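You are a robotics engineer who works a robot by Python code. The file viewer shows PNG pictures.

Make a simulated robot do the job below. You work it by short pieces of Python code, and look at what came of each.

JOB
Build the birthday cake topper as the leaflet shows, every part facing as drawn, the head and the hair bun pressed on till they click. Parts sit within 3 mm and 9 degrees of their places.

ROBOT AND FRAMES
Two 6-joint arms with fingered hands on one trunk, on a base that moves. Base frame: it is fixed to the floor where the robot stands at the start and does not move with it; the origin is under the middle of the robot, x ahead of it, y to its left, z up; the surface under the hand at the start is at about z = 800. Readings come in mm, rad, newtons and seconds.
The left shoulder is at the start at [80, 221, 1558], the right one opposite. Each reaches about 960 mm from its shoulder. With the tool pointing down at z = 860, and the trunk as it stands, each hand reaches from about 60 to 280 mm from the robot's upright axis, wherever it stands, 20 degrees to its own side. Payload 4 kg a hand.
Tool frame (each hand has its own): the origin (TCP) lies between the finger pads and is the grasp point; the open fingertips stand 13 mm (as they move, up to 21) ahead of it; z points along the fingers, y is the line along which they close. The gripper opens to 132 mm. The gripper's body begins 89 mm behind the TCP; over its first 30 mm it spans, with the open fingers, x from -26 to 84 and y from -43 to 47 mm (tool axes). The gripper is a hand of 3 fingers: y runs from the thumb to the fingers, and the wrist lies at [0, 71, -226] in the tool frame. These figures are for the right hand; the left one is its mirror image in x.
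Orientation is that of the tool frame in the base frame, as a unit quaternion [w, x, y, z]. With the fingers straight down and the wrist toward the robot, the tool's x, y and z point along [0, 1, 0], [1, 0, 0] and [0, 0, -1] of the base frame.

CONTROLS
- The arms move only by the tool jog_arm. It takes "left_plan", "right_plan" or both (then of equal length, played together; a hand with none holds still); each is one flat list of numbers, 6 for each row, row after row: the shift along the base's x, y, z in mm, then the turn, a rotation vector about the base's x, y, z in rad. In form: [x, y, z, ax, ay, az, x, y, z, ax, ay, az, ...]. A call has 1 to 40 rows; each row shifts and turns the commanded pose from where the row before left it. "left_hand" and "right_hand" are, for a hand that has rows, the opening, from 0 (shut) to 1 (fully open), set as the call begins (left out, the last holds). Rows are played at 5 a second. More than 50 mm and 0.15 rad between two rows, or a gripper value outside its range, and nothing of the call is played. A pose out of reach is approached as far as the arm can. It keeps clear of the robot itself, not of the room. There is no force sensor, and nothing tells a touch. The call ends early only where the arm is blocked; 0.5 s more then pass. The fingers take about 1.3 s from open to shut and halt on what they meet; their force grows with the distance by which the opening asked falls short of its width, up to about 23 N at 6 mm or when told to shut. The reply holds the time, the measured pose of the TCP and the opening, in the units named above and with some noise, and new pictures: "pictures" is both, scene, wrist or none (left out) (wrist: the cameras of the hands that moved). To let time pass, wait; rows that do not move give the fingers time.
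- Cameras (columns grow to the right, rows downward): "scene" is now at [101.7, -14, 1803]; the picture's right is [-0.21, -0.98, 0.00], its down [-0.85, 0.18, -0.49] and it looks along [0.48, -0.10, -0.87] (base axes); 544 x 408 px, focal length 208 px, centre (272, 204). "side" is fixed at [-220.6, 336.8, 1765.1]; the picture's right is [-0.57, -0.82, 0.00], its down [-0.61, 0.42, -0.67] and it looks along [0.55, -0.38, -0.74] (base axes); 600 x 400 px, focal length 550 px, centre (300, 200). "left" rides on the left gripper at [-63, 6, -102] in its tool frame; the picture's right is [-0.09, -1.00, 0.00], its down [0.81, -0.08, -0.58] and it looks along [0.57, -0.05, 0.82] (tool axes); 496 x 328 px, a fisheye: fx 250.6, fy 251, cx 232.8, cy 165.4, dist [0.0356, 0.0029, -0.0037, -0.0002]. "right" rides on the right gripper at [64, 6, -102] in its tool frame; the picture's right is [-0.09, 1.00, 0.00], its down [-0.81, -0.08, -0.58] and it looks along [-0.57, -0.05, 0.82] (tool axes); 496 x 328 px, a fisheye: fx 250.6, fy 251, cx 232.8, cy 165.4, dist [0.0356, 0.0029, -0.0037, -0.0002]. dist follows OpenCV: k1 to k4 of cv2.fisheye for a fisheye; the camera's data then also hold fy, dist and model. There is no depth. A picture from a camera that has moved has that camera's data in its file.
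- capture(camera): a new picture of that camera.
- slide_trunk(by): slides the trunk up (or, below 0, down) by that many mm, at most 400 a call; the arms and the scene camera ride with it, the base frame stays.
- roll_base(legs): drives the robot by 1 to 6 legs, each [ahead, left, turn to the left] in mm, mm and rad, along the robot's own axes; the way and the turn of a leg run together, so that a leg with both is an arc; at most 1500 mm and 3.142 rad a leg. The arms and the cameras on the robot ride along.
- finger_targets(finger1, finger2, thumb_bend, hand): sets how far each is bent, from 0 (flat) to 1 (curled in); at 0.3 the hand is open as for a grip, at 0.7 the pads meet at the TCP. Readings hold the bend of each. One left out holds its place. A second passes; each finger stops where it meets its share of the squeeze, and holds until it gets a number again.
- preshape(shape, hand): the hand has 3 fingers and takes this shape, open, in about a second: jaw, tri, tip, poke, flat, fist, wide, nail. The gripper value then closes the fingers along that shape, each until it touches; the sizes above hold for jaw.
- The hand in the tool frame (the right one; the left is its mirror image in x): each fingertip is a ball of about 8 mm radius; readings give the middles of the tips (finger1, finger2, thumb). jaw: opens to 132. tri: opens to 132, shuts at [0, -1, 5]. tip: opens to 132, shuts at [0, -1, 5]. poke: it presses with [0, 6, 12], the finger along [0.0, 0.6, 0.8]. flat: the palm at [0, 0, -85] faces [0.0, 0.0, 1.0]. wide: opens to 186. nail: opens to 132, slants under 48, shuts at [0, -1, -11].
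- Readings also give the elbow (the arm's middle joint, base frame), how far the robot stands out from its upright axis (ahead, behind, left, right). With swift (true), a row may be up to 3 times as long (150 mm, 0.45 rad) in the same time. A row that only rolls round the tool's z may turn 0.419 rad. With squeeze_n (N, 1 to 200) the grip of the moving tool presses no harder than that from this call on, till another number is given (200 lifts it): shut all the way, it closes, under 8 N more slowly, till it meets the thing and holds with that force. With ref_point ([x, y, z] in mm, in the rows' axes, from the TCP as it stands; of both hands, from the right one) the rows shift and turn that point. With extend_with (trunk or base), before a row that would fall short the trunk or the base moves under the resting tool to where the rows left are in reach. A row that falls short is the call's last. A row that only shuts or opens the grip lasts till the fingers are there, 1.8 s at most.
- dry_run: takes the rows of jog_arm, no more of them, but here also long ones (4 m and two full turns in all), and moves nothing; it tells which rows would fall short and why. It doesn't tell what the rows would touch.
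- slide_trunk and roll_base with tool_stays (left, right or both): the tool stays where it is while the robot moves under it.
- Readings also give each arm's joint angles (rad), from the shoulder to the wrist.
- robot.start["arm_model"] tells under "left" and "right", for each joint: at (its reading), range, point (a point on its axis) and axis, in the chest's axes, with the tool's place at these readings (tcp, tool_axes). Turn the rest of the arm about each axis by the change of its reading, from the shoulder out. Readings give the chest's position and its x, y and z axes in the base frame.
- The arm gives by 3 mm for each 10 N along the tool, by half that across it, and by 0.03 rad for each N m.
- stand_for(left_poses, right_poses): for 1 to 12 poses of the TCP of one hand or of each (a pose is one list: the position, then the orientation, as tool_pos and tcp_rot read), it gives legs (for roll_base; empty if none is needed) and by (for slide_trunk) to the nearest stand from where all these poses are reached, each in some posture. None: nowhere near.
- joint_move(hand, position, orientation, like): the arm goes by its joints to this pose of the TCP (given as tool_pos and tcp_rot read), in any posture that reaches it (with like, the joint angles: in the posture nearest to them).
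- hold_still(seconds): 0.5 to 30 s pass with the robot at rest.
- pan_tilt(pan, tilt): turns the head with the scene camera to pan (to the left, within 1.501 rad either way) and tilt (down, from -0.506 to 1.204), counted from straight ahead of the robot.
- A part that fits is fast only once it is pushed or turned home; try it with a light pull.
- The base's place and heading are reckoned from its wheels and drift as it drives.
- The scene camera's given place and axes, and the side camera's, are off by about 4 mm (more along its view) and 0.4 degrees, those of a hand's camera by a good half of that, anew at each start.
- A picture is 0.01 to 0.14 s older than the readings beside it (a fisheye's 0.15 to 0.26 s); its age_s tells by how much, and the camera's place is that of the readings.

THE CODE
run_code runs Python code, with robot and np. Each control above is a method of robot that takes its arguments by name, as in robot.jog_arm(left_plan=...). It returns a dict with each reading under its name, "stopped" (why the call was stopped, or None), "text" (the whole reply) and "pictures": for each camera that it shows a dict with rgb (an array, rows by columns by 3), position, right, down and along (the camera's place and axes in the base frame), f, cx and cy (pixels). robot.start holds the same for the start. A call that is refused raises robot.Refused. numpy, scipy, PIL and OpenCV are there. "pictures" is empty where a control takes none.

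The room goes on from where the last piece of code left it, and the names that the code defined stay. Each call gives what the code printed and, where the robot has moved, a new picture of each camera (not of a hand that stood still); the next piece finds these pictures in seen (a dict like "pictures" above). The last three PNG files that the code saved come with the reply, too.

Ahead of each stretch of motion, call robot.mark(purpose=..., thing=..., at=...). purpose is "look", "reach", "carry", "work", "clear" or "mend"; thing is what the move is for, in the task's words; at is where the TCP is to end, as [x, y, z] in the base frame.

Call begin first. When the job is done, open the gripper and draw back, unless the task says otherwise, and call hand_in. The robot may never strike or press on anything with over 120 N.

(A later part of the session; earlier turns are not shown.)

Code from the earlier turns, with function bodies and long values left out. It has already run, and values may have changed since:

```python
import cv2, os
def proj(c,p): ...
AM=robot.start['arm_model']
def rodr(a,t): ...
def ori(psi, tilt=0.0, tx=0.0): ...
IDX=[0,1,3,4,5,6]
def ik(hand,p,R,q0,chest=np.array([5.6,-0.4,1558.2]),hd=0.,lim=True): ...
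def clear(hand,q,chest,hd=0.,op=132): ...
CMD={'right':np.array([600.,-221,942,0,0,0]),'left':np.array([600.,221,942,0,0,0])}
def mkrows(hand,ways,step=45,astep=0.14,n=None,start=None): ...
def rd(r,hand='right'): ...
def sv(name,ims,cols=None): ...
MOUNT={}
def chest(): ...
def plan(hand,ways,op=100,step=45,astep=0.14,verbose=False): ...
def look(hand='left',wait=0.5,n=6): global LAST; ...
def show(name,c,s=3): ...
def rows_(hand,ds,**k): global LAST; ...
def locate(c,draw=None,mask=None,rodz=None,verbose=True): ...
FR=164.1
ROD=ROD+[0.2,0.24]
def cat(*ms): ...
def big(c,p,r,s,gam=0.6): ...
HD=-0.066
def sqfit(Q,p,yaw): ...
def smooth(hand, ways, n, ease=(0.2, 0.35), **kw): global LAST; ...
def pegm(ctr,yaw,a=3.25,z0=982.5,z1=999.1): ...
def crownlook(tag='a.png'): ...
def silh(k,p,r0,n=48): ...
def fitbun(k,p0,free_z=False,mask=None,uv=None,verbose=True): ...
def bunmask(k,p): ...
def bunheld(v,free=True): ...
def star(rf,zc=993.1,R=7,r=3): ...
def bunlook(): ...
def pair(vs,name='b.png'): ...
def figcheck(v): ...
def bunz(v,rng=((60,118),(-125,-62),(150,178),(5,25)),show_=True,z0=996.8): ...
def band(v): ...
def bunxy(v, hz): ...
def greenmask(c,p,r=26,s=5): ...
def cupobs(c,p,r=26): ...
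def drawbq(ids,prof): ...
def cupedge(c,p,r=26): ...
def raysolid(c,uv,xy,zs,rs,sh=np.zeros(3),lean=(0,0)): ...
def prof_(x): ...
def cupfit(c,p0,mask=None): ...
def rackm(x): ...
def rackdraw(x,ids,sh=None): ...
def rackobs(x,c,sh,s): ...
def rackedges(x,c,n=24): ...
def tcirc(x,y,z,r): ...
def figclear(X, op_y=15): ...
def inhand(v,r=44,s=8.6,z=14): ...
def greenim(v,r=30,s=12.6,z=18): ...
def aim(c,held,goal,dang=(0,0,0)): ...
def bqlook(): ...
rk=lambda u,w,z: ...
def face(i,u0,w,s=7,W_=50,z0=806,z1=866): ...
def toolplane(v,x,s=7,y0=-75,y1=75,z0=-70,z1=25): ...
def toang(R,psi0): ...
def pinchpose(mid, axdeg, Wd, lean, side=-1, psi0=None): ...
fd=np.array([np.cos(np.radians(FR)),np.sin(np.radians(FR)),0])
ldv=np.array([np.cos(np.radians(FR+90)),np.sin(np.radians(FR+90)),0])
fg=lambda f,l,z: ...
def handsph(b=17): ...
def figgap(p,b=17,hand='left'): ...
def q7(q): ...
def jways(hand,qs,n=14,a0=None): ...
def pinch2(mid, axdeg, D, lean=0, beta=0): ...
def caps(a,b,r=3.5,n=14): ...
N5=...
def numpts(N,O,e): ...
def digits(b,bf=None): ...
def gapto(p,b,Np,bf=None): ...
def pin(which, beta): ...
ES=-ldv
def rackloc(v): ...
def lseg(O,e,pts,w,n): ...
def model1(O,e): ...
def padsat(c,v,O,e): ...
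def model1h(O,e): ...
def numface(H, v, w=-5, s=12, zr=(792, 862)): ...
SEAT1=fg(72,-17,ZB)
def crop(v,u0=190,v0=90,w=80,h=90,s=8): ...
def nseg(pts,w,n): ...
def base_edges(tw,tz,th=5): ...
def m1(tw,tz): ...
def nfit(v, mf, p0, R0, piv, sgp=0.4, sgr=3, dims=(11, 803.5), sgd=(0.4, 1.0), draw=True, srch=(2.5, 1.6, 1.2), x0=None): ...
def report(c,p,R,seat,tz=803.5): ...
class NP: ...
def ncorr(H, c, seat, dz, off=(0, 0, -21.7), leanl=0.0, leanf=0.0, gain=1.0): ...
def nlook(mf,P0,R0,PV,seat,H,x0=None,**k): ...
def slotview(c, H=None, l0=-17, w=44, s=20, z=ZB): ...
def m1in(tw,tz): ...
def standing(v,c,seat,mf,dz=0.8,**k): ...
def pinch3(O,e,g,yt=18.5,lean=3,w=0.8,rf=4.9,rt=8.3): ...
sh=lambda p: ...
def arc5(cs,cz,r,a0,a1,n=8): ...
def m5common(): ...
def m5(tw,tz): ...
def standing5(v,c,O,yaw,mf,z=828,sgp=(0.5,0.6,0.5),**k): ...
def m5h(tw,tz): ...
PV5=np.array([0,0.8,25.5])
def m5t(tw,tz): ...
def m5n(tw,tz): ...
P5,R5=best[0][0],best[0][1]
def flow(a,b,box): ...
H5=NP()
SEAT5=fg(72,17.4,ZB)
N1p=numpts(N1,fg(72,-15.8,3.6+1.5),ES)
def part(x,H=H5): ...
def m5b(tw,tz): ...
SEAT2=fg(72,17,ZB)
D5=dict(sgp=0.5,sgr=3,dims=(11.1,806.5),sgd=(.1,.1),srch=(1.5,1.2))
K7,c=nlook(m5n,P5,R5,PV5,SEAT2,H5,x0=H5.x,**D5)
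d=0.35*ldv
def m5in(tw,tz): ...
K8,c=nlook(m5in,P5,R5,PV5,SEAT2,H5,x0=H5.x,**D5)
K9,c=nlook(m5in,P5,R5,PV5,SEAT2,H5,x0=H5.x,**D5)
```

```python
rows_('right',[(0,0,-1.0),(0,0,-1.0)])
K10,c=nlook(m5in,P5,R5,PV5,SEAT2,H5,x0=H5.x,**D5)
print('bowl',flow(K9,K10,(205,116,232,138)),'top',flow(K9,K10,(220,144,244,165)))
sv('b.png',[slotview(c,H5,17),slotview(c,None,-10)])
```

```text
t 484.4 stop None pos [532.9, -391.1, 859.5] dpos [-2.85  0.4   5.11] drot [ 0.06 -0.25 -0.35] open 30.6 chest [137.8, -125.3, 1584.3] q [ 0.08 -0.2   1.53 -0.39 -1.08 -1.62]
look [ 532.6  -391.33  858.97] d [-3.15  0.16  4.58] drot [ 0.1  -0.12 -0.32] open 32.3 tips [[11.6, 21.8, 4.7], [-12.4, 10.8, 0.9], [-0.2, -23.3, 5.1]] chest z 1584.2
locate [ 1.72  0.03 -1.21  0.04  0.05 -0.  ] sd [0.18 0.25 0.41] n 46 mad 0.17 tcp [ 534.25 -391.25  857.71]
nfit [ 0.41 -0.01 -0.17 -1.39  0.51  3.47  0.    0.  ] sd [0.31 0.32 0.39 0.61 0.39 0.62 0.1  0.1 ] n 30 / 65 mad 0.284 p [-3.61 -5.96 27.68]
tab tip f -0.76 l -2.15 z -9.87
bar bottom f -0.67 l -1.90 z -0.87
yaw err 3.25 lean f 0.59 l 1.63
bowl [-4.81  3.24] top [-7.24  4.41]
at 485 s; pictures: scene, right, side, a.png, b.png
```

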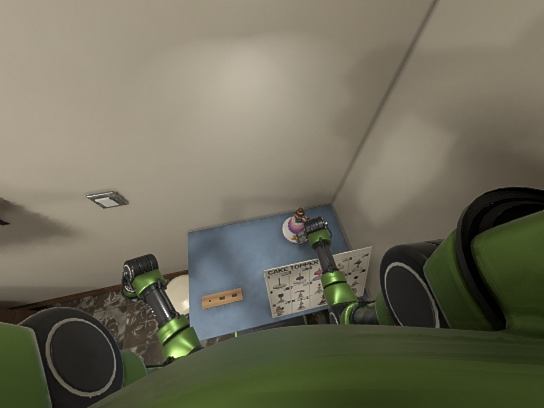

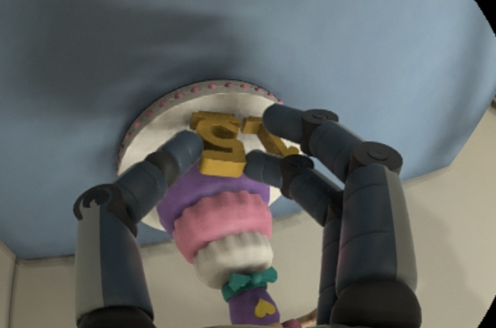

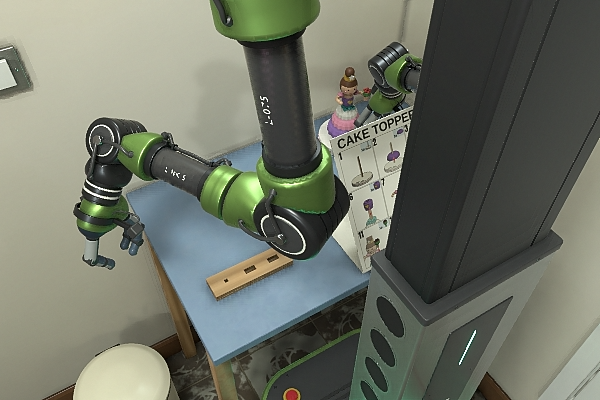

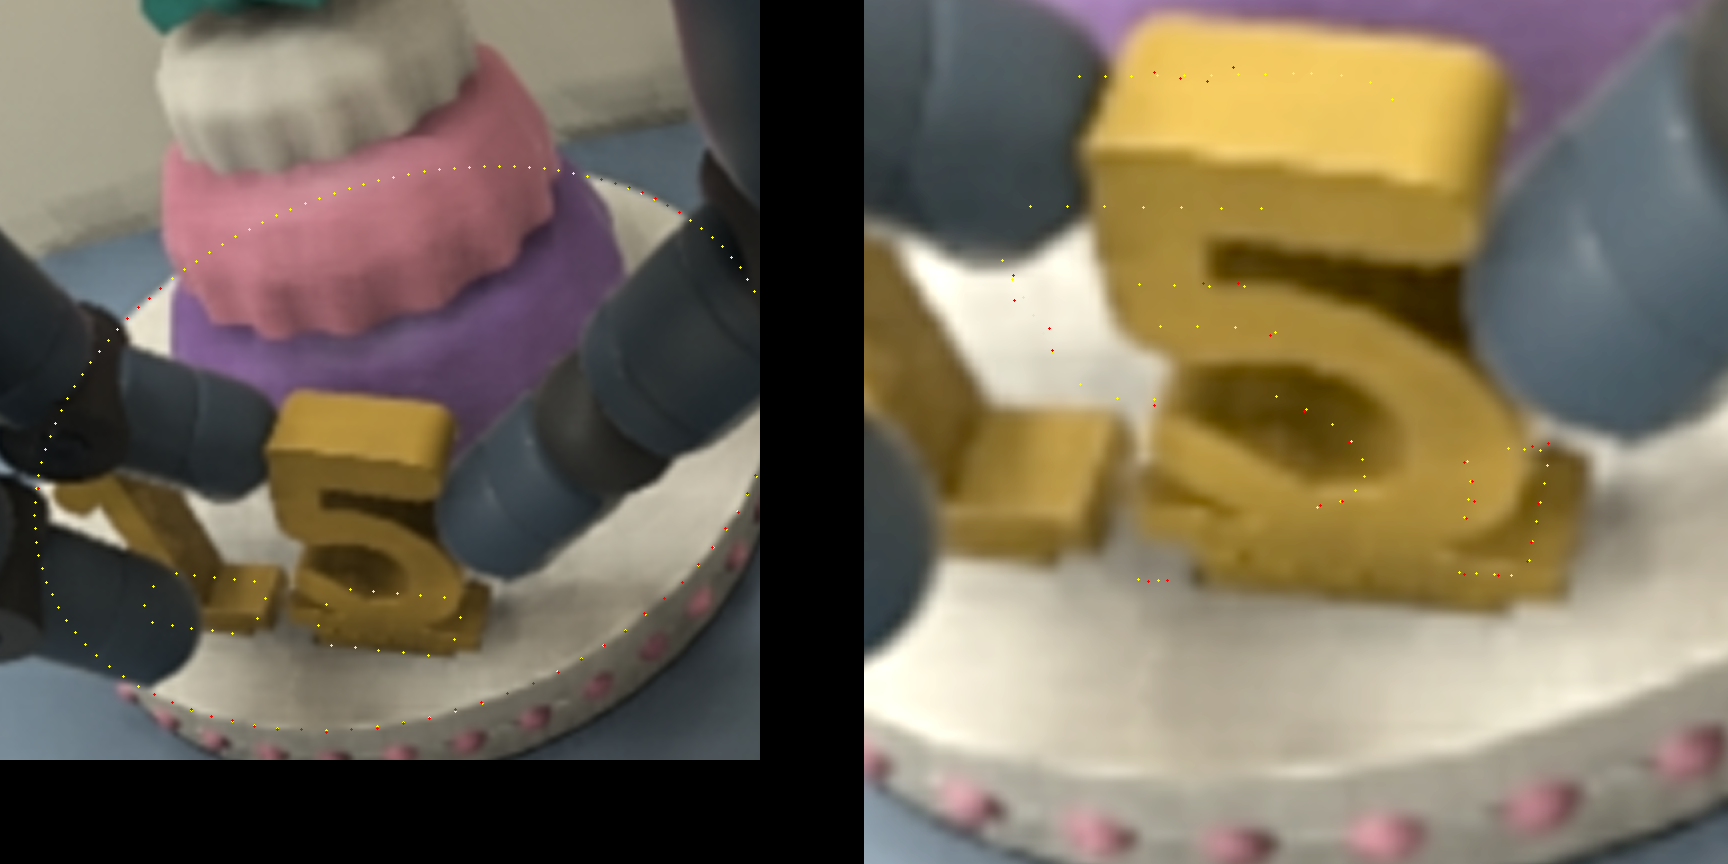

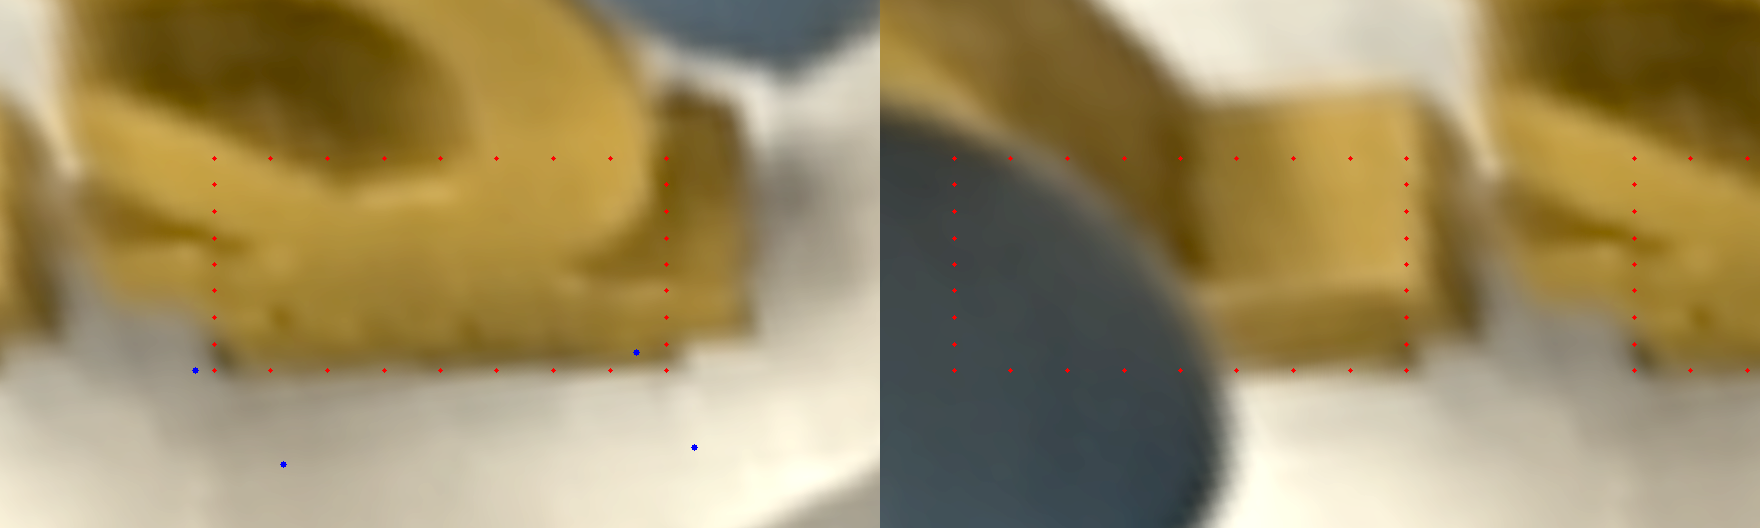

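```python
def stand5(v,c,x0=None,srch=(4,3,2,1.4),mf=None):
    Rw=rodr([0,0,1],np.radians(FR));P0=c['Rt'].T@(SEAT5+[0,0,12.5+1.5]-c['tcp']);R0=c['Rt'].T@Rw
    p,R,x,im=nfit(v,mf or m5in,P0,R0,np.array([0,0,-17]),sgp=np.array([0.4,0.6,1.5]),sgr=np.array([6,3,2]),dims=(11.1,806.5),sgd=(.1,.1),x0=x0,srch=srch);report(c,p,R,SEAT2,806.5);return p,R,im
p,R,im=stand5(K10,c,x0=[0,0,1,-7,-2,0,0,0])
act=np.r_[c['tcp'],toang(c['Rt'],95)];print(act)
print([(b,gapto(sh(act),b,N1p,22)) for b in (15,17,19,21)])
sv('a.png',[im])
```

```text
nfit [-0.02  0.86  1.97 -6.29 -0.34  0.13  0.    0.  ] sd [0.26 0.21 0.42 0.56 0.34 0.54 0.1  0.1 ] n 62 / 65 mad 0.306 p [-2.44 -8.64 22.07]
tab tip f 0.01 l 0.77 z -5.50
bar bottom f -0.05 l 1.76 z 3.44
yaw err 0.14 lean f -0.34 l 6.28
[ 534.25 -391.25  857.71   94.7    11.22  -17.22]
[(15, 2.5), (17, 1.3), (19, 0.3), (21, -1.0)]
at 485 s; pictures: a.png
```

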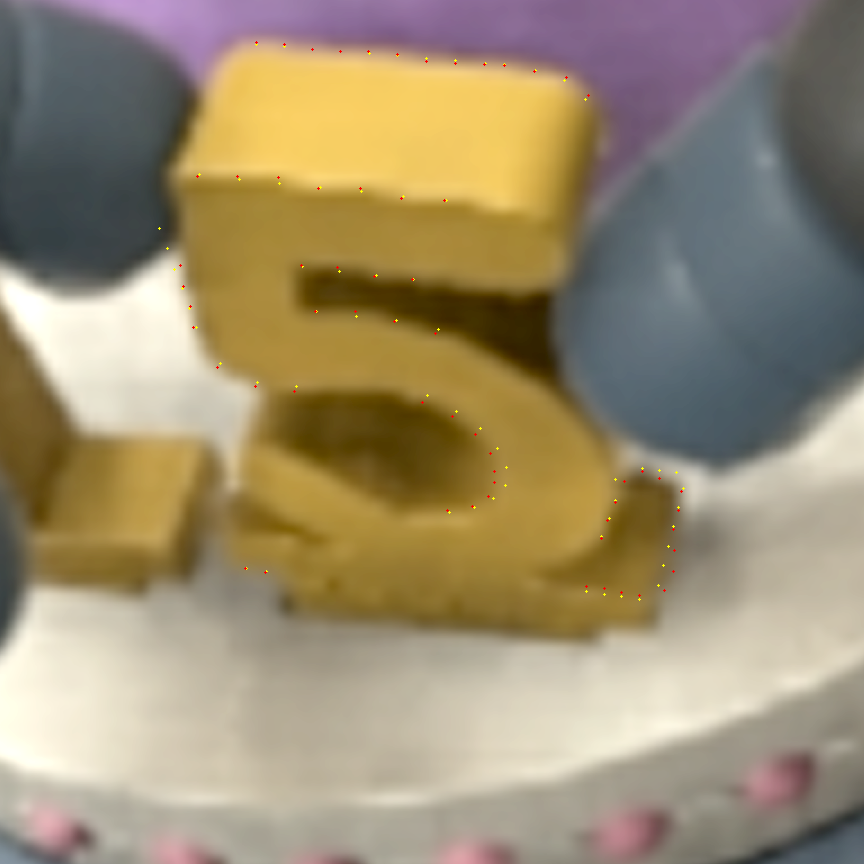

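```python
robot.mark(purpose='clear',thing='numeral 5',at=[530.,-393.,885.])
LAST=robot.finger_targets(finger2=0.648,thumb_bend=0.595,hand='right');rd(LAST);print(LAST['right_fingertips'],LAST['right_bend'])
v=look('right',0.5,8);K11=v;dr=[];c=locate(v,dr)
p,R,im=stand5(v,c,x0=[0,0,0,-2,0,0,0,0])
sv('a.png',[dr[0],im]);sv('b.png',[slotview(c,None,17),slotview(c,None,-10)])
```

```text
t 486.3 stop None pos [532.2, -392.8, 858.7] dpos [-3.55 -1.3   4.31] drot [ 0.17 -0.13 -0.32] open 36.5 chest [138.9, -126.3, 1584.2] q [ 0.08 -0.2   1.52 -0.39 -1.08 -1.62]
[[11.6, 21.8, 4.7], [-11.7, 16.3, 4.0], [1.2, -27.8, 4.2]] [0.61, 0.65, 0.59]
look [ 532.81 -392.34  858.69] d [-2.95 -0.84  4.3 ] drot [ 0.16 -0.12 -0.32] open 36.4 tips [[11.6, 21.8, 4.7], [-12.3, 19.0, 4.6], [-0.3, -28.0, 4.4]] chest z 1584.2
locate [ 1.56  0.2  -2.15  0.05  0.03  0.  ] sd [0.18 0.27 0.36] n 48 mad 0.163 tcp [ 534.32 -392.07  856.53]
nfit [ 0.97  2.37  1.01  1.94 -0.22 -0.69  0.    0.  ] sd [0.29 0.34 0.42 0.76 0.28 0.59 0.1  0.1 ] n 54 / 65 mad 0.213 p [-1.86 -6.58 22.26]
tab tip f 0.99 l 2.92 z -6.49
bar bottom f 0.95 l 2.62 z 2.51
yaw err -0.69 lean f -0.23 l -1.94
at 487 s; pictures: scene, right, side, a.png, b.png
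```

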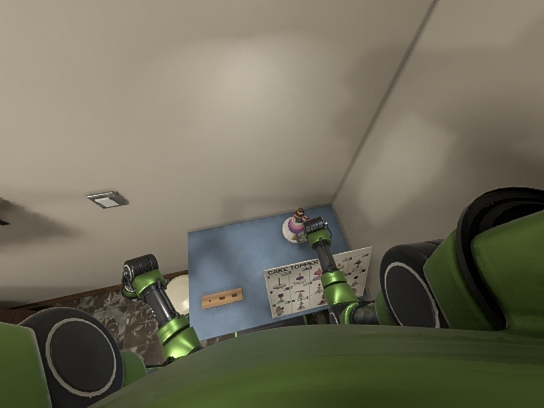

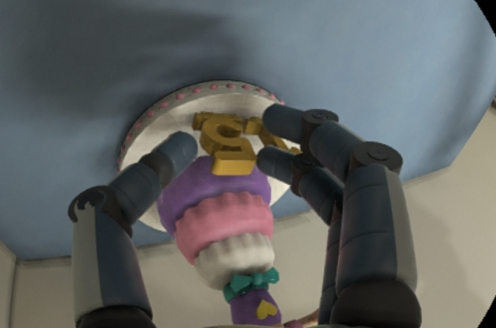

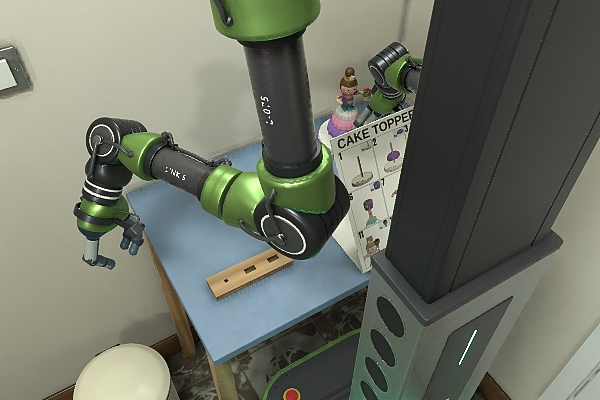

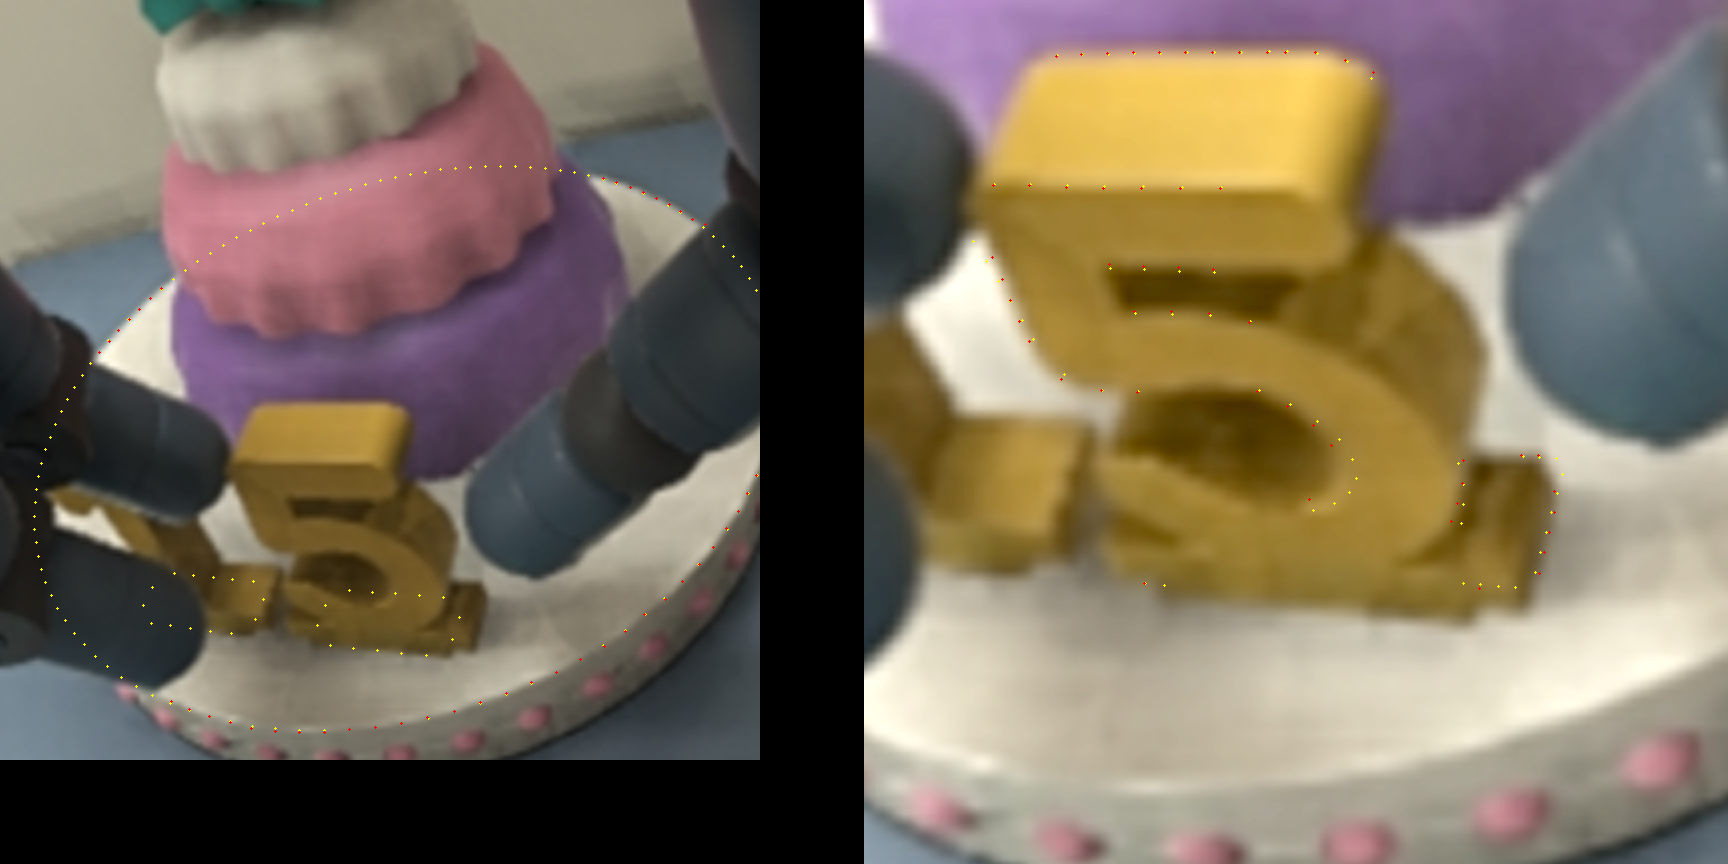

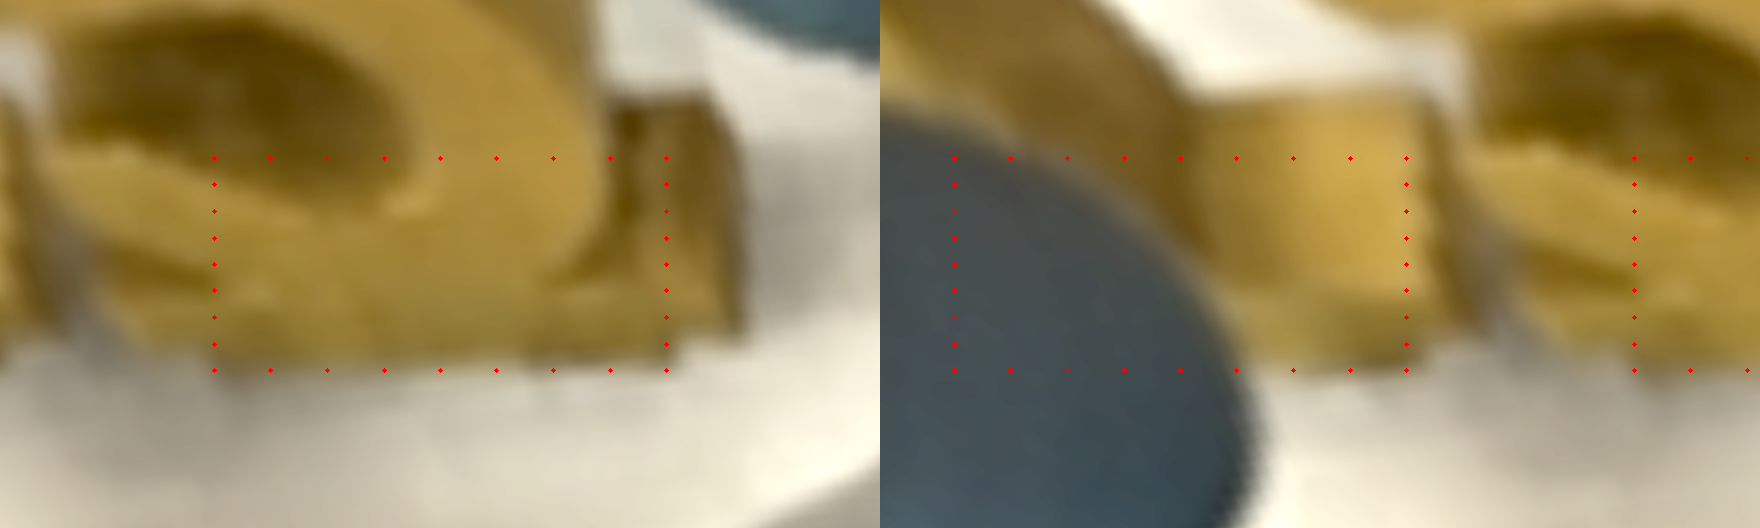

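```python
c0=CMD['right'];ao=np.r_[c['tcp']-c0[:3],0,0,0];print(c0,ao)
N5s=numpts(N5,fg(72,17.4,3.6+1.7),ES);Nall=np.vstack([N1p,N5s])
u1=c0+np.r_[0.5*ldv+[0,0,14],0,0,0];u2=c0+np.r_[8*fd+[0,0,40],0,0,6]
def gap3(x):
    H_=np.vstack([digits(19,22)[:30],digits(28)[30:]]);x=sh(x);P=x[:3]+H_[:,:3]@ori(*x[3:]).T;return round(float((np.linalg.norm(P[:,None]-Nall[None],axis=2)-H_[:,3:]).min()),1)
rows,X=mkrows('right',[u1,u2],step=4);print([gap3(x+ao) for x in X]);print([figgap(x+ao,28,'right')[0] for x in X])
ways=[u1,u2,(518,-345,915,88,12,-10),(515,-280,935,65,13,-10),(520,-215,955,35,14,-10)]
plan('right',ways,op=132,verbose=True)
rows,X=mkrows('right',ways,step=15);print([figgap(x+ao,45,'right')[0] for x in X])
```

```text
[ 535.75 -391.5   854.39   95.05   11.14  -17.09] [-1.43 -0.57  2.14  0.    0.    0.  ]
[0.3, 2.0, 4.0, 5.7, 6.9, 7.7, 9.2, 11.3, 14.0, 16.8, 19.6, 22.8]
[17.4, 18.4, 19.5, 20.8, 22.1, 23.3, 25.0, 27.3, 30.1, 33.3, 37.0, 40.2]
[ 536. -391.  854.   95.   11.  -17.] [ 0.08 -0.18  1.49 -0.4  -1.07 -1.62] 0.1 [154. 135.  21.]
[ 529. -390.  892.   95.   11.  -11.] [-0.   -0.24  1.65 -0.5  -1.2  -1.54] 0.0 [163. 139.  41.]
[ 519. -353.  912.   90.   12.  -10.] [-0.17 -0.27  1.74 -0.55 -1.37 -1.32] 0.1 [179. 161.  44.]
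[ 517. -324.  922.   82.   12.  -10.] [-0.3  -0.26  1.76 -0.56 -1.52 -1.11] 0.0 [186. 155.  34.]
[ 515. -302.  929.   74.   13.  -10.] [-0.39 -0.24  1.76 -0.55 -1.66 -0.92] 0.0 [182. 153.  28.]
[ 515. -283.  934.   66.   13.  -10.] [-0.46 -0.2   1.74 -0.52 -1.78 -0.75] 0.0 [175. 155.  25.]
[ 515. -264.  940.   58.   13.  -10.] [-0.53 -0.16  1.72 -0.47 -1.89 -0.57] 0.0 [166. 161.  24.]
[ 516. -246.  945.   51.   14.  -10.] [-0.58 -0.12  1.7  -0.42 -1.98 -0.4 ] 0.0 [158. 165.  25.]
[ 518. -230.  950.   43.   14.  -10.] [-0.61 -0.07  1.66 -0.35 -2.03 -0.23] 12.0 [144. 167.  33.]
[ 520. -215.  955.   35.   14.  -10.] [-0.64 -0.03  1.63 -0.27 -2.03 -0.06] 35.4 [126. 170.  50.]
9 rows; clear [126. 135.  21.] err 35.4 q [-0.64 -0.03  1.63 -0.27 -2.03 -0.06] | right hand would fall short: row 8, 9 (row 8: joint 5 at its end (1 is at the shoulder); short by 13.0 mm and 0.087 rad; no clear posture reaches the last pose from here; it does with the base 141.0 mm ahead and 141.0 to the left; it does with the tool turned 
[17.4, 21.9, 30.4, 40.9, 45.0, 44.4, 45.5, 49.8, 58.1, 69.8, 83.3, 89.6, 97.4, 106.7, 117.4, 129.2, 142.0]
at 487 s; pictures: scene, side
```

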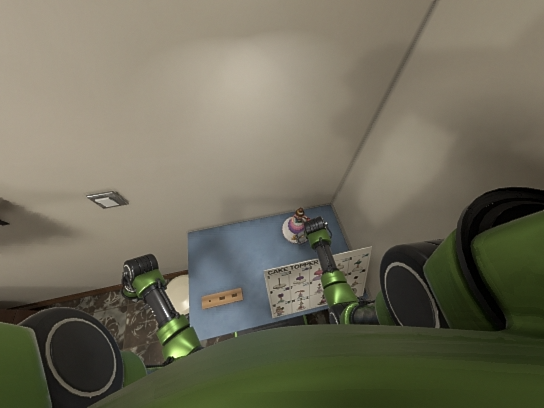

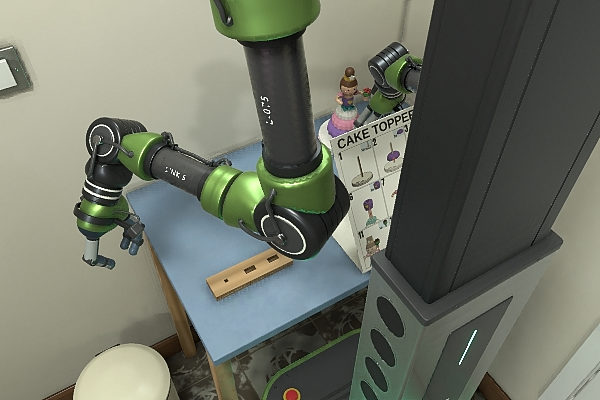

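```python
u2=c0+np.r_[8*fd+[0,0,42],0,0,0]
for ways in ([u1,u2,(520,-340,922,89,12,-19),(520,-275,945,74,13,-22),(522,-220,962,58,14,-25)],):
    plan('right',ways,op=110,verbose=True)
    rows,X=mkrows('right',ways,step=15);print([figgap(x+ao,62,'right')[0] for x in X]);print([gap3(x+ao) for x in X])
x=np.array(ways[-1],float);Rt=ori(*x[3:]);pm,Rm=MOUNT['right'];A=Rt@Rm;k=dict(c);k.update(position=x[:3]+Rt@pm,right=A[:,0],down=A[:,1],along=A[:,2])
print(k['position'],proj(k,np.array([[*ROD,1008],[*ROD,820],SEAT1,SEAT2,[579.7,-421.3,955]])))
```

```text
[ 536. -391.  854.   95.   11.  -17.] [ 0.08 -0.18  1.49 -0.4  -1.07 -1.62] 0.1 [154. 135.  21.]
[ 529. -390.  894.   95.   11.  -17.] [ 0.08 -0.23  1.66 -0.38 -1.18 -1.66] 0.0 [161. 136.  44.]
[ 521. -361.  915.   92.   12.  -18.] [-0.02 -0.27  1.75 -0.38 -1.27 -1.54] 0.0 [172. 164.  50.]
[ 520. -324.  928.   86.   12.  -20.] [-0.15 -0.29  1.8  -0.39 -1.38 -1.34] 0.0 [181. 162.  37.]
[ 520. -294.  939.   79.   13.  -21.] [-0.26 -0.29  1.83 -0.39 -1.48 -1.12] 0.0 [186. 154.  27.]
[ 520. -267.  948.   72.   13.  -22.] [-0.37 -0.28  1.85 -0.38 -1.57 -0.92] 0.0 [184. 148.  19.]
[ 521. -242.  956.   65.   14.  -24.] [-0.46 -0.26  1.86 -0.36 -1.65 -0.72] 0.0 [178. 145.  13.]
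[ 522. -220.  962.   58.   14.  -25.] [-0.55 -0.24  1.86 -0.34 -1.72 -0.53] 0.0 [172. 145.  10.]
7 rows; clear [154. 135.  10.] err 0.1 q [-0.55 -0.24  1.86 -0.34 -1.72 -0.53] | every row is in reach
[17.4, 21.9, 29.3, 39.1, 44.4, 47.7, 45.3, 44.8, 45.0, 49.0, 56.4, 66.3, 77.8, 84.9, 93.0, 102.6, 113.5]
[0.3, 6.8, 12.8, 20.7, 25.3, 30.1, 37.1, 45.3, 50.5, 57.7, 66.7, 77.3, 88.6, 100.3, 112.2, 124.5, 136.9]
[ 430.01 -206.47 1038.27] [[158.18 347.56]
 [117.15 199.12]
 [ 92.72 160.62]
 [ 70.13 175.42]
 [ 97.27 307.29]]
at 487 s; pictures: scene, side
```

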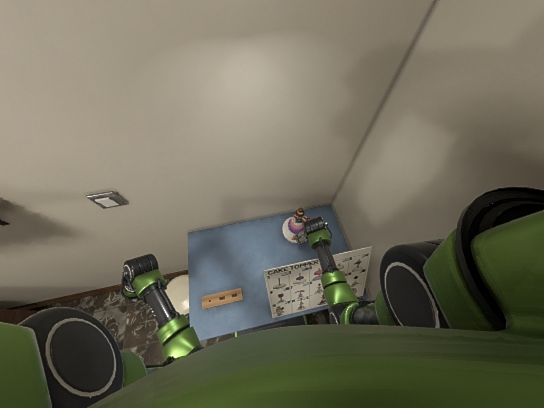

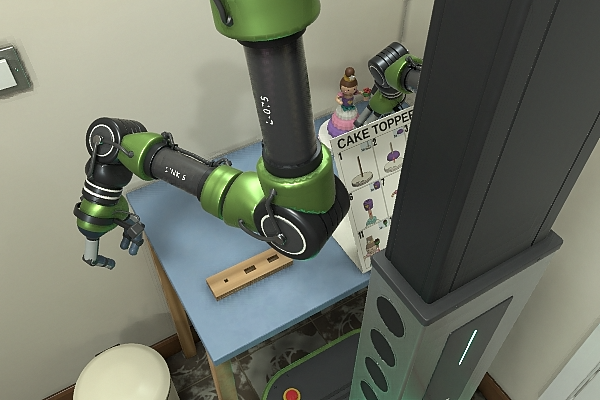

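```python
import itertools
res=[];q0=np.array(LAST['right_joint angles']);rg=np.array(AM['right']['range']);ch=chest()
for X_,Y_,Z_,ps,tl,tx in itertools.product((545,570),(-240,-200),(960,1000),(45,58),(14,22),(-18,-28)):
    x=np.array([X_,Y_,Z_,ps,tl,tx],float);Rt=ori(*x[3:]);q,e=ik('right',x[:3],Rt,q0.copy(),ch,HD,lim=False)
    m=np.minimum(q-rg[:,0],rg[:,1]-q)[IDX].min();cl=clear('right',q,ch,HD,110);A=Rt@Rm;k.update(position=x[:3]+Rt@pm,right=A[:,0],down=A[:,1],along=A[:,2])
    uv=proj(k,np.array([[*ROD,1008],SEAT2]))
    if e<1 and m>0.1 and cl.min()>30: res.append((x,round(m,2),cl,uv.round().ravel(),figgap(x,62,'right')[0]))
for r in res: print(*r)
```

```text
[ 545. -240.  960.   45.   14.  -28.] 0.29 [138. 152.  35.] [197. 337.  82. 173.] 94.0
[ 545. -240.  960.   45.   22.  -18.] 0.12 [136. 163.  39.] [186. 307. 100. 137.] 94.0
[ 545. -240.  960.   45.   22.  -28.] 0.33 [141. 144.  32.] [187. 316.  74. 152.] 89.7
[ 545. -240.  960.   58.   14.  -18.] 0.19 [145. 164.  38.] [151. 335.  80. 145.] 83.7
[ 545. -240.  960.   58.   14.  -28.] 0.38 [150. 152.  32.] [158. 351.  54. 162.] 81.9
[ 545. -240.  960.   58.   22.  -18.] 0.25 [148. 154.  32.] [148. 315.  74. 125.] 80.8
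[ 545. -240. 1000.   45.   14.  -28.] 0.18 [138. 152.  37.] [179. 299.  80. 150.] 98.9
[ 545. -240. 1000.   58.   14.  -28.] 0.27 [150. 151.  35.] [141. 309.  55. 139.] 87.4
[ 545. -200.  960.   45.   14.  -28.] 0.25 [141. 158.  32.] [174. 350.  70. 197.] 121.9
[ 545. -200.  960.   58.   14.  -18.] 0.15 [148. 166.  35.] [125. 343.  62. 166.] 109.7
[ 545. -200. 1000.   45.   14.  -28.] 0.14 [141. 158.  35.] [159. 315.  69. 174.] 125.9
[ 545. -200. 1000.   58.   14.  -28.] 0.23 [152. 155.  32.] [116. 325.  39. 162.] 113.6
[ 570. -240.  960.   45.   14.  -18.] 0.11 [109. 169.  69.] [169. 331.  86. 150.] 77.6
[ 570. -240.  960.   45.   14.  -28.] 0.29 [113. 163.  59.] [175. 344.  61. 167.] 75.4
[ 570. -240.  960.   45.   22.  -18.] 0.14 [111. 167.  63.] [165. 311.  79. 130.] 74.6
[ 570. -240.  960.   45.   22.  -28.] 0.34 [116. 157.  55.] [167. 324.  52. 147.] 71.1
[ 570. -240.  960.   58.   14.  -18.] 0.2 [120. 168.  63.] [128. 336.  61. 133.] 64.7
[ 570. -240.  960.   58.   14.  -28.] 0.38 [125. 162.  57.] [135. 356.  34. 152.] 61.4
[ 570. -240.  960.   58.   22.  -18.] 0.26 [123. 165.  55.] [127. 317.  54. 115.] 61.8
[ 570. -240.  960.   58.   22.  -28.] 0.46 [128. 152.  51.] [130. 337.  25. 133.] 58.2
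[ 570. -240. 1000.   45.   14.  -28.] 0.18 [113. 163.  61.] [157. 303.  61. 144.] 81.3
[ 570. -240. 1000.   45.   22.  -28.] 0.23 [116. 156.  50.] [150. 283.  52. 122.] 77.8
[ 570. -240. 1000.   58.   14.  -28.] 0.27 [125. 162.  58.] [119. 310.  37. 129.] 70.5
[ 570. -240. 1000.   58.   22.  -18.] 0.16 [123. 164.  54.] [118. 272.  60.  91.] 73.4
[ 570. -240. 1000.   58.   22.  -28.] 0.36 [128. 151.  46.] [113. 292.  28. 107.] 67.4
[ 570. -200.  960.   45.   14.  -28.] 0.26 [116. 166.  56.] [153. 357.  50. 193.] 105.4
[ 570. -200.  960.   45.   22.  -18.] 0.1 [113. 170.  62.] [145. 318.  69. 153.] 105.8
[ 570. -200.  960.   45.   22.  -28.] 0.29 [119. 163.  53.] [145. 334.  42. 172.] 102.3
[ 570. -200.  960.   58.   14.  -18.] 0.16 [123. 170.  60.] [102. 344.  44. 156.] 92.1
[ 570. -200.  960.   58.   14.  -28.] 0.34 [127. 165.  54.] [108. 369.  17. 178.] 84.4
[ 570. -200.  960.   58.   22.  -18.] 0.21 [125. 167.  53.] [102. 323.  37. 137.] 91.8
[ 570. -200.  960.   58.   22.  -28.] 0.41 [131. 158.  49.] [103. 347.   8. 158.] 83.5
[ 570. -200. 1000.   45.   14.  -28.] 0.15 [116. 166.  58.] [138. 319.  51. 169.] 112.0
[ 570. -200. 1000.   45.   22.  -28.] 0.19 [119. 163.  48.] [131. 297.  42. 147.] 108.4
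[ 570. -200. 1000.   58.   14.  -28.] 0.23 [127. 165.  56.] [ 94. 326.  21. 153.] 97.4
[ 570. -200. 1000.   58.   22.  -18.] 0.11 [125. 167.  51.] [ 95. 283.  43. 113.] 102.7
[ 570. -200. 1000.   58.   22.  -28.] 0.3 [131. 157.  44.] [ 89. 306.  11. 132.] 95.8
at 487 s; pictures: none, as the robot has not moved
```

```python
robot.mark(purpose='clear',thing='numeral 5',at=[float(x) for x in u2[:3]])
smooth('right',[u1,u2],6,ease=(0.5,0.2))
v=look('right',0.5,8);K12=v;dr=[];c=locate(v,dr)
def m5s(tw,tz): return cat(m5in(tw,tz),nseg([(-12.25,853),(-12.25,853)],[-3.5,3.5],5),nseg([(-11.1,840.8),(-12.9,837.3),(-13.7,833.7),(-13.4,830)],5,6),nseg([(10.3,855.1),(10.3,855.1)],[-3.5,3.5],5))
p,R,im=stand5(v,c,mf=m5s,srch=(2.5,1.6,1.2))
sv('a.png',[dr[0],im]);sv('b.png',[big(c,fg(72,0,835),60,8)[::-1,::-1]])
```

```text
max row 9.5 0.0
t 488.8 stop None pos [525.0, -389.6, 899.2] dpos [-3.06 -0.3   2.81] drot [ 0.17 -0.13 -0.32] open 36.4 chest [138.8, -126.3, 1584.2] q [ 0.08 -0.25  1.7  -0.37 -1.19 -1.67]
look [ 524.91 -389.75  899.59] d [-3.15 -0.44  3.2 ] drot [ 0.15 -0.12 -0.32] open 36.4 tips [[11.6, 21.8, 4.7], [-11.2, 18.5, 5.7], [-0.3, -28.0, 4.4]] chest z 1584.2
locate [ 1.25 -0.07 -0.66  0.02  0.01 -0.  ] sd [0.21 0.27 0.33] n 60 mad 0.114 tcp [ 526.14 -389.79  898.91]
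nfit [ 0.22 -0.74  0.15 -1.25 -0.14  1.42  0.    0.  ] sd [0.24 0.26 0.48 0.42 0.25 0.48 0.1  0.1 ] n 76 / 81 mad 0.21 p [ -2.66 -20.82  64.16]
tab tip f 0.23 l -0.44 z -7.35
bar bottom f 0.21 l -0.24 z 1.65
yaw err 1.42 lean f -0.15 l 1.25
at 489 s; pictures: scene, right, side, a.png, b.png
```

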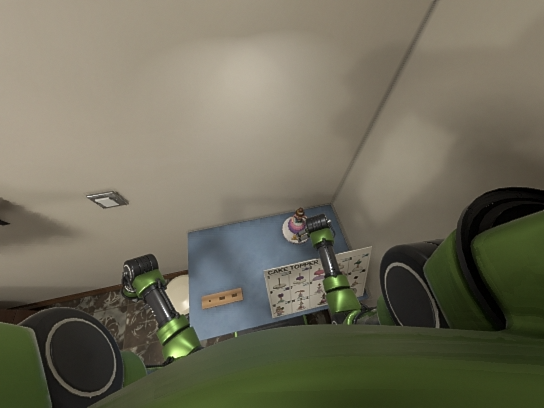

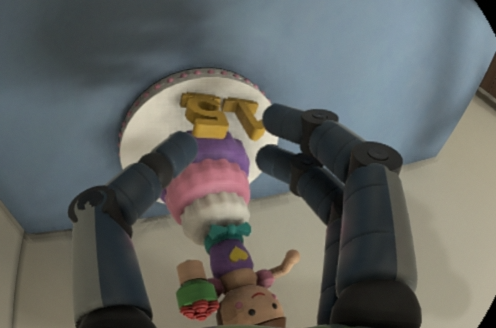

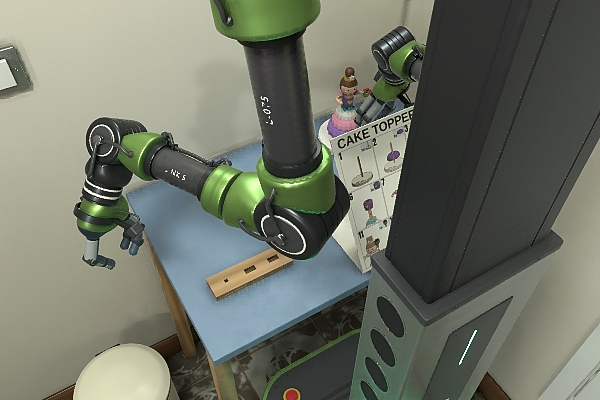

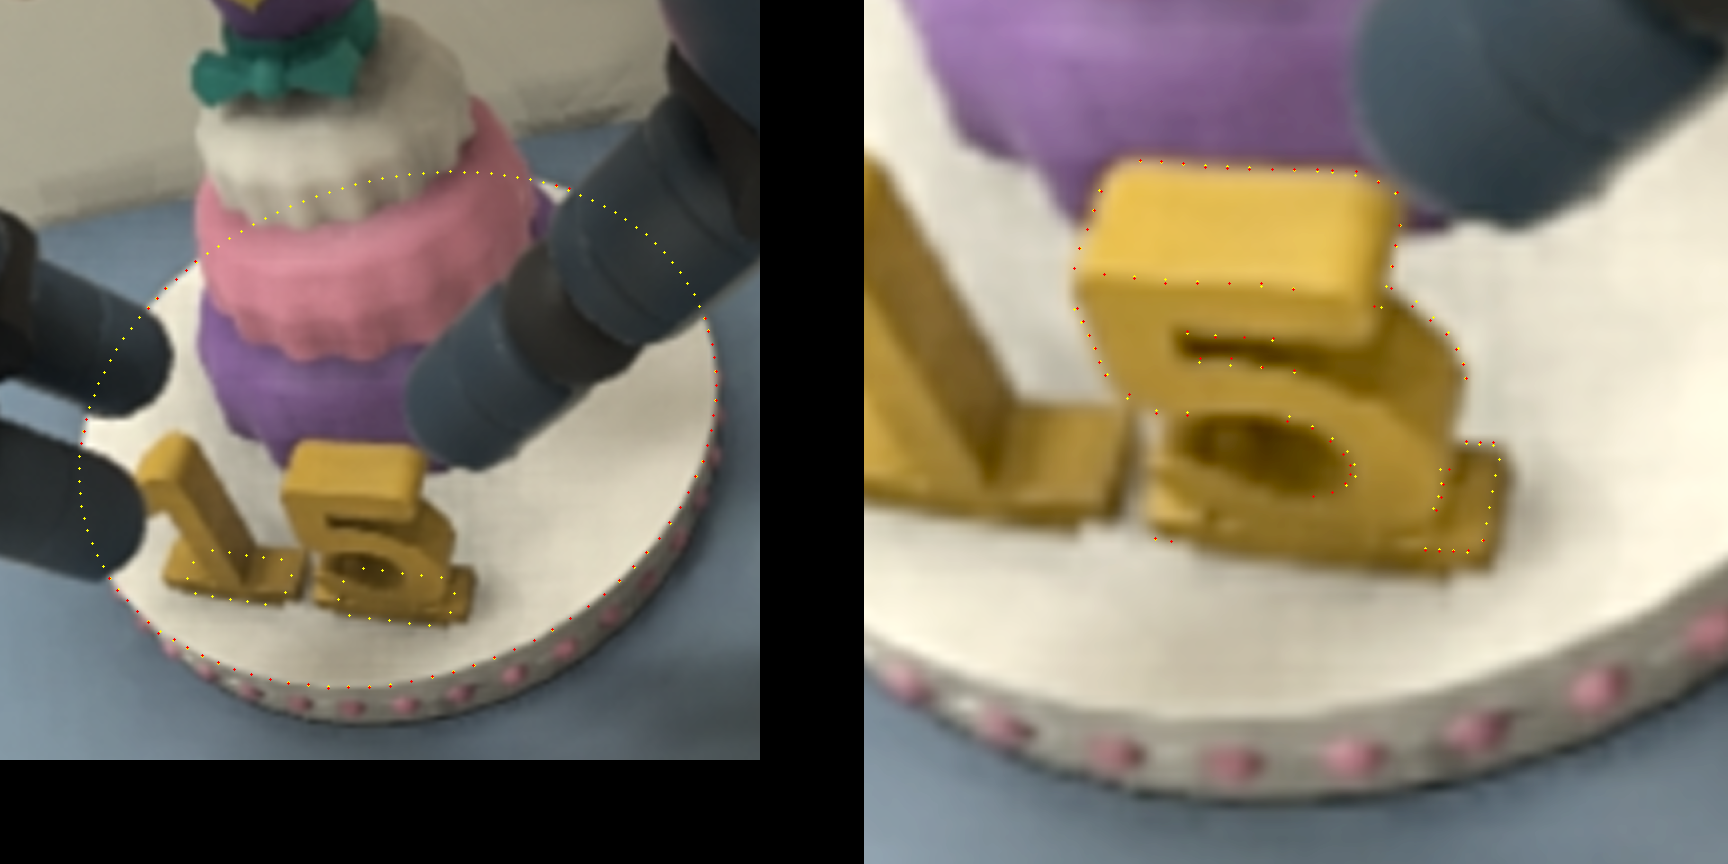

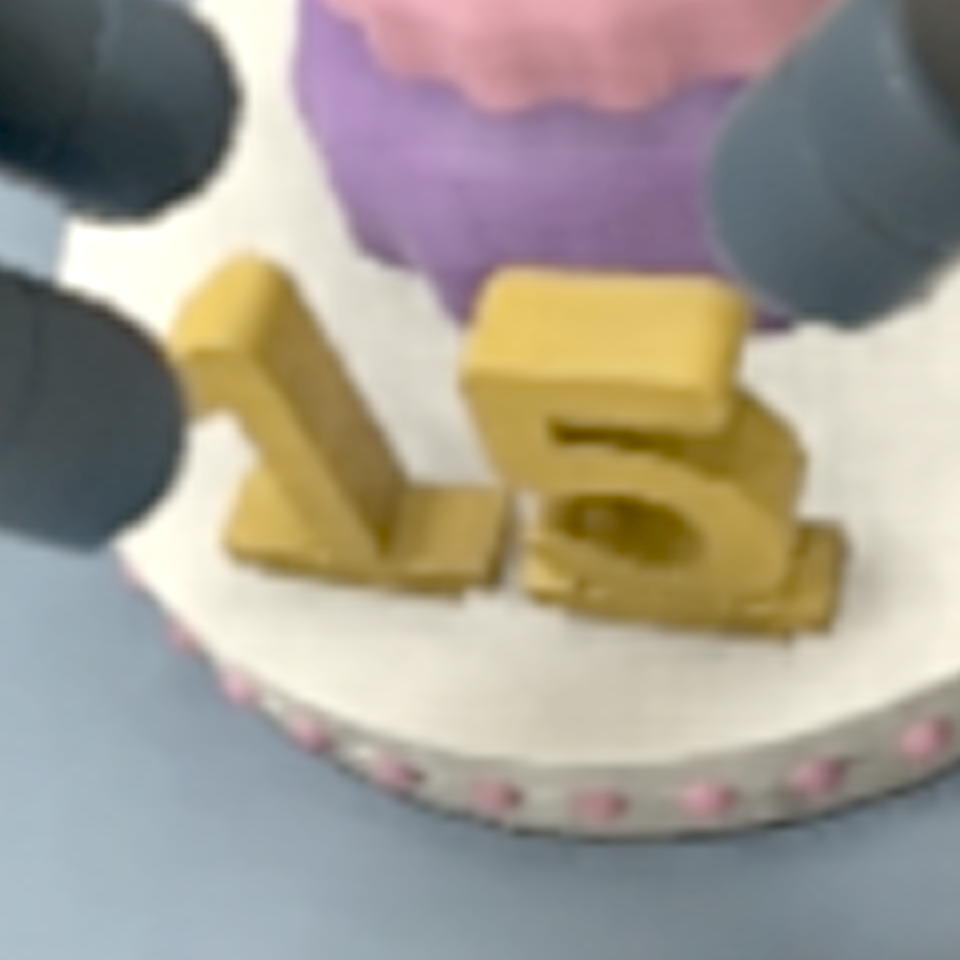

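```python
ways=[(522,-345,925,89,12,-19),(538,-282,953,70,16,-22),(555,-230,978,45,20,-24)]
rows,X=mkrows('right',ways,step=15)
print([figgap(x+ao,50,'right')[0] for x in X])
def gapo(x,b):
    H_=digits(b);P=x[:3]+H_[:,:3]@ori(*x[3:]).T;return round(float((np.linalg.norm(P[:,None]-Nall[None],axis=2)-H_[:,3:]).min()),1)
print([min(gapo(x+ao,b) for b in(25,35,50)) for x in X])
if plan('right',ways,op=80):
    robot.mark(purpose='clear',thing='cake topper',at=[555.,-230.,978.])
    smooth('right',ways,13,ease=(0.25,0.35),right_hand=0.6)
    v=look('right',0.5,8);K13=v;dr=[];c=locate(v,dr)
    show('a.png',v,3)
    s_=robot.capture(camera='side')['pictures']['side']
    sv('b.png',[cv2.resize(s_['rgb'][55:165,300:410],None,fx=8,fy=8,interpolation=cv2.INTER_CUBIC),dr[0]])
```

```text
[39.5, 43.7, 42.3, 41.1, 40.4, 41.8, 45.6, 51.9, 59.2, 61.7, 67.1, 74.9, 84.6, 95.8]
[20.7, 24.4, 28.4, 31.7, 38.4, 44.7, 51.8, 56.1, 63.0, 72.2, 83.1, 95.0, 107.8, 121.3]
7 rows; clear [136. 137.  31.] err 0.1 q [-0.58 -0.16  1.81 -0.41 -1.83 -0.29] | every row is in reach
max row 27.8 0.09
t 492.3 stop None pos [550.4, -230.9, 982.0] dpos [-4.6 -0.9  4. ] drot [ 0.09 -0.12 -0.09] open 79.6 chest [138.9, -125.8, 1584.2] q [-0.6  -0.18  1.84 -0.41 -1.84 -0.28]
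look [ 550.1  -230.72  980.96] d [-4.9  -0.72  2.96] drot [ 0.19  0.   -0.1 ] open 79.6 tips [[12.5, 46.8, 4.2], [-12.0, 46.9, 5.1], [-0.7, -49.2, 4.5]] chest z 1584.2
locate [ 1.49  0.28 -0.88  0.06  0.01  0.02] sd [0.39 0.39 0.53] n 83 mad 0.082 tcp [ 551.61 -230.34  980.03]
at 493 s; pictures: scene, right, side, a.png, b.png
```

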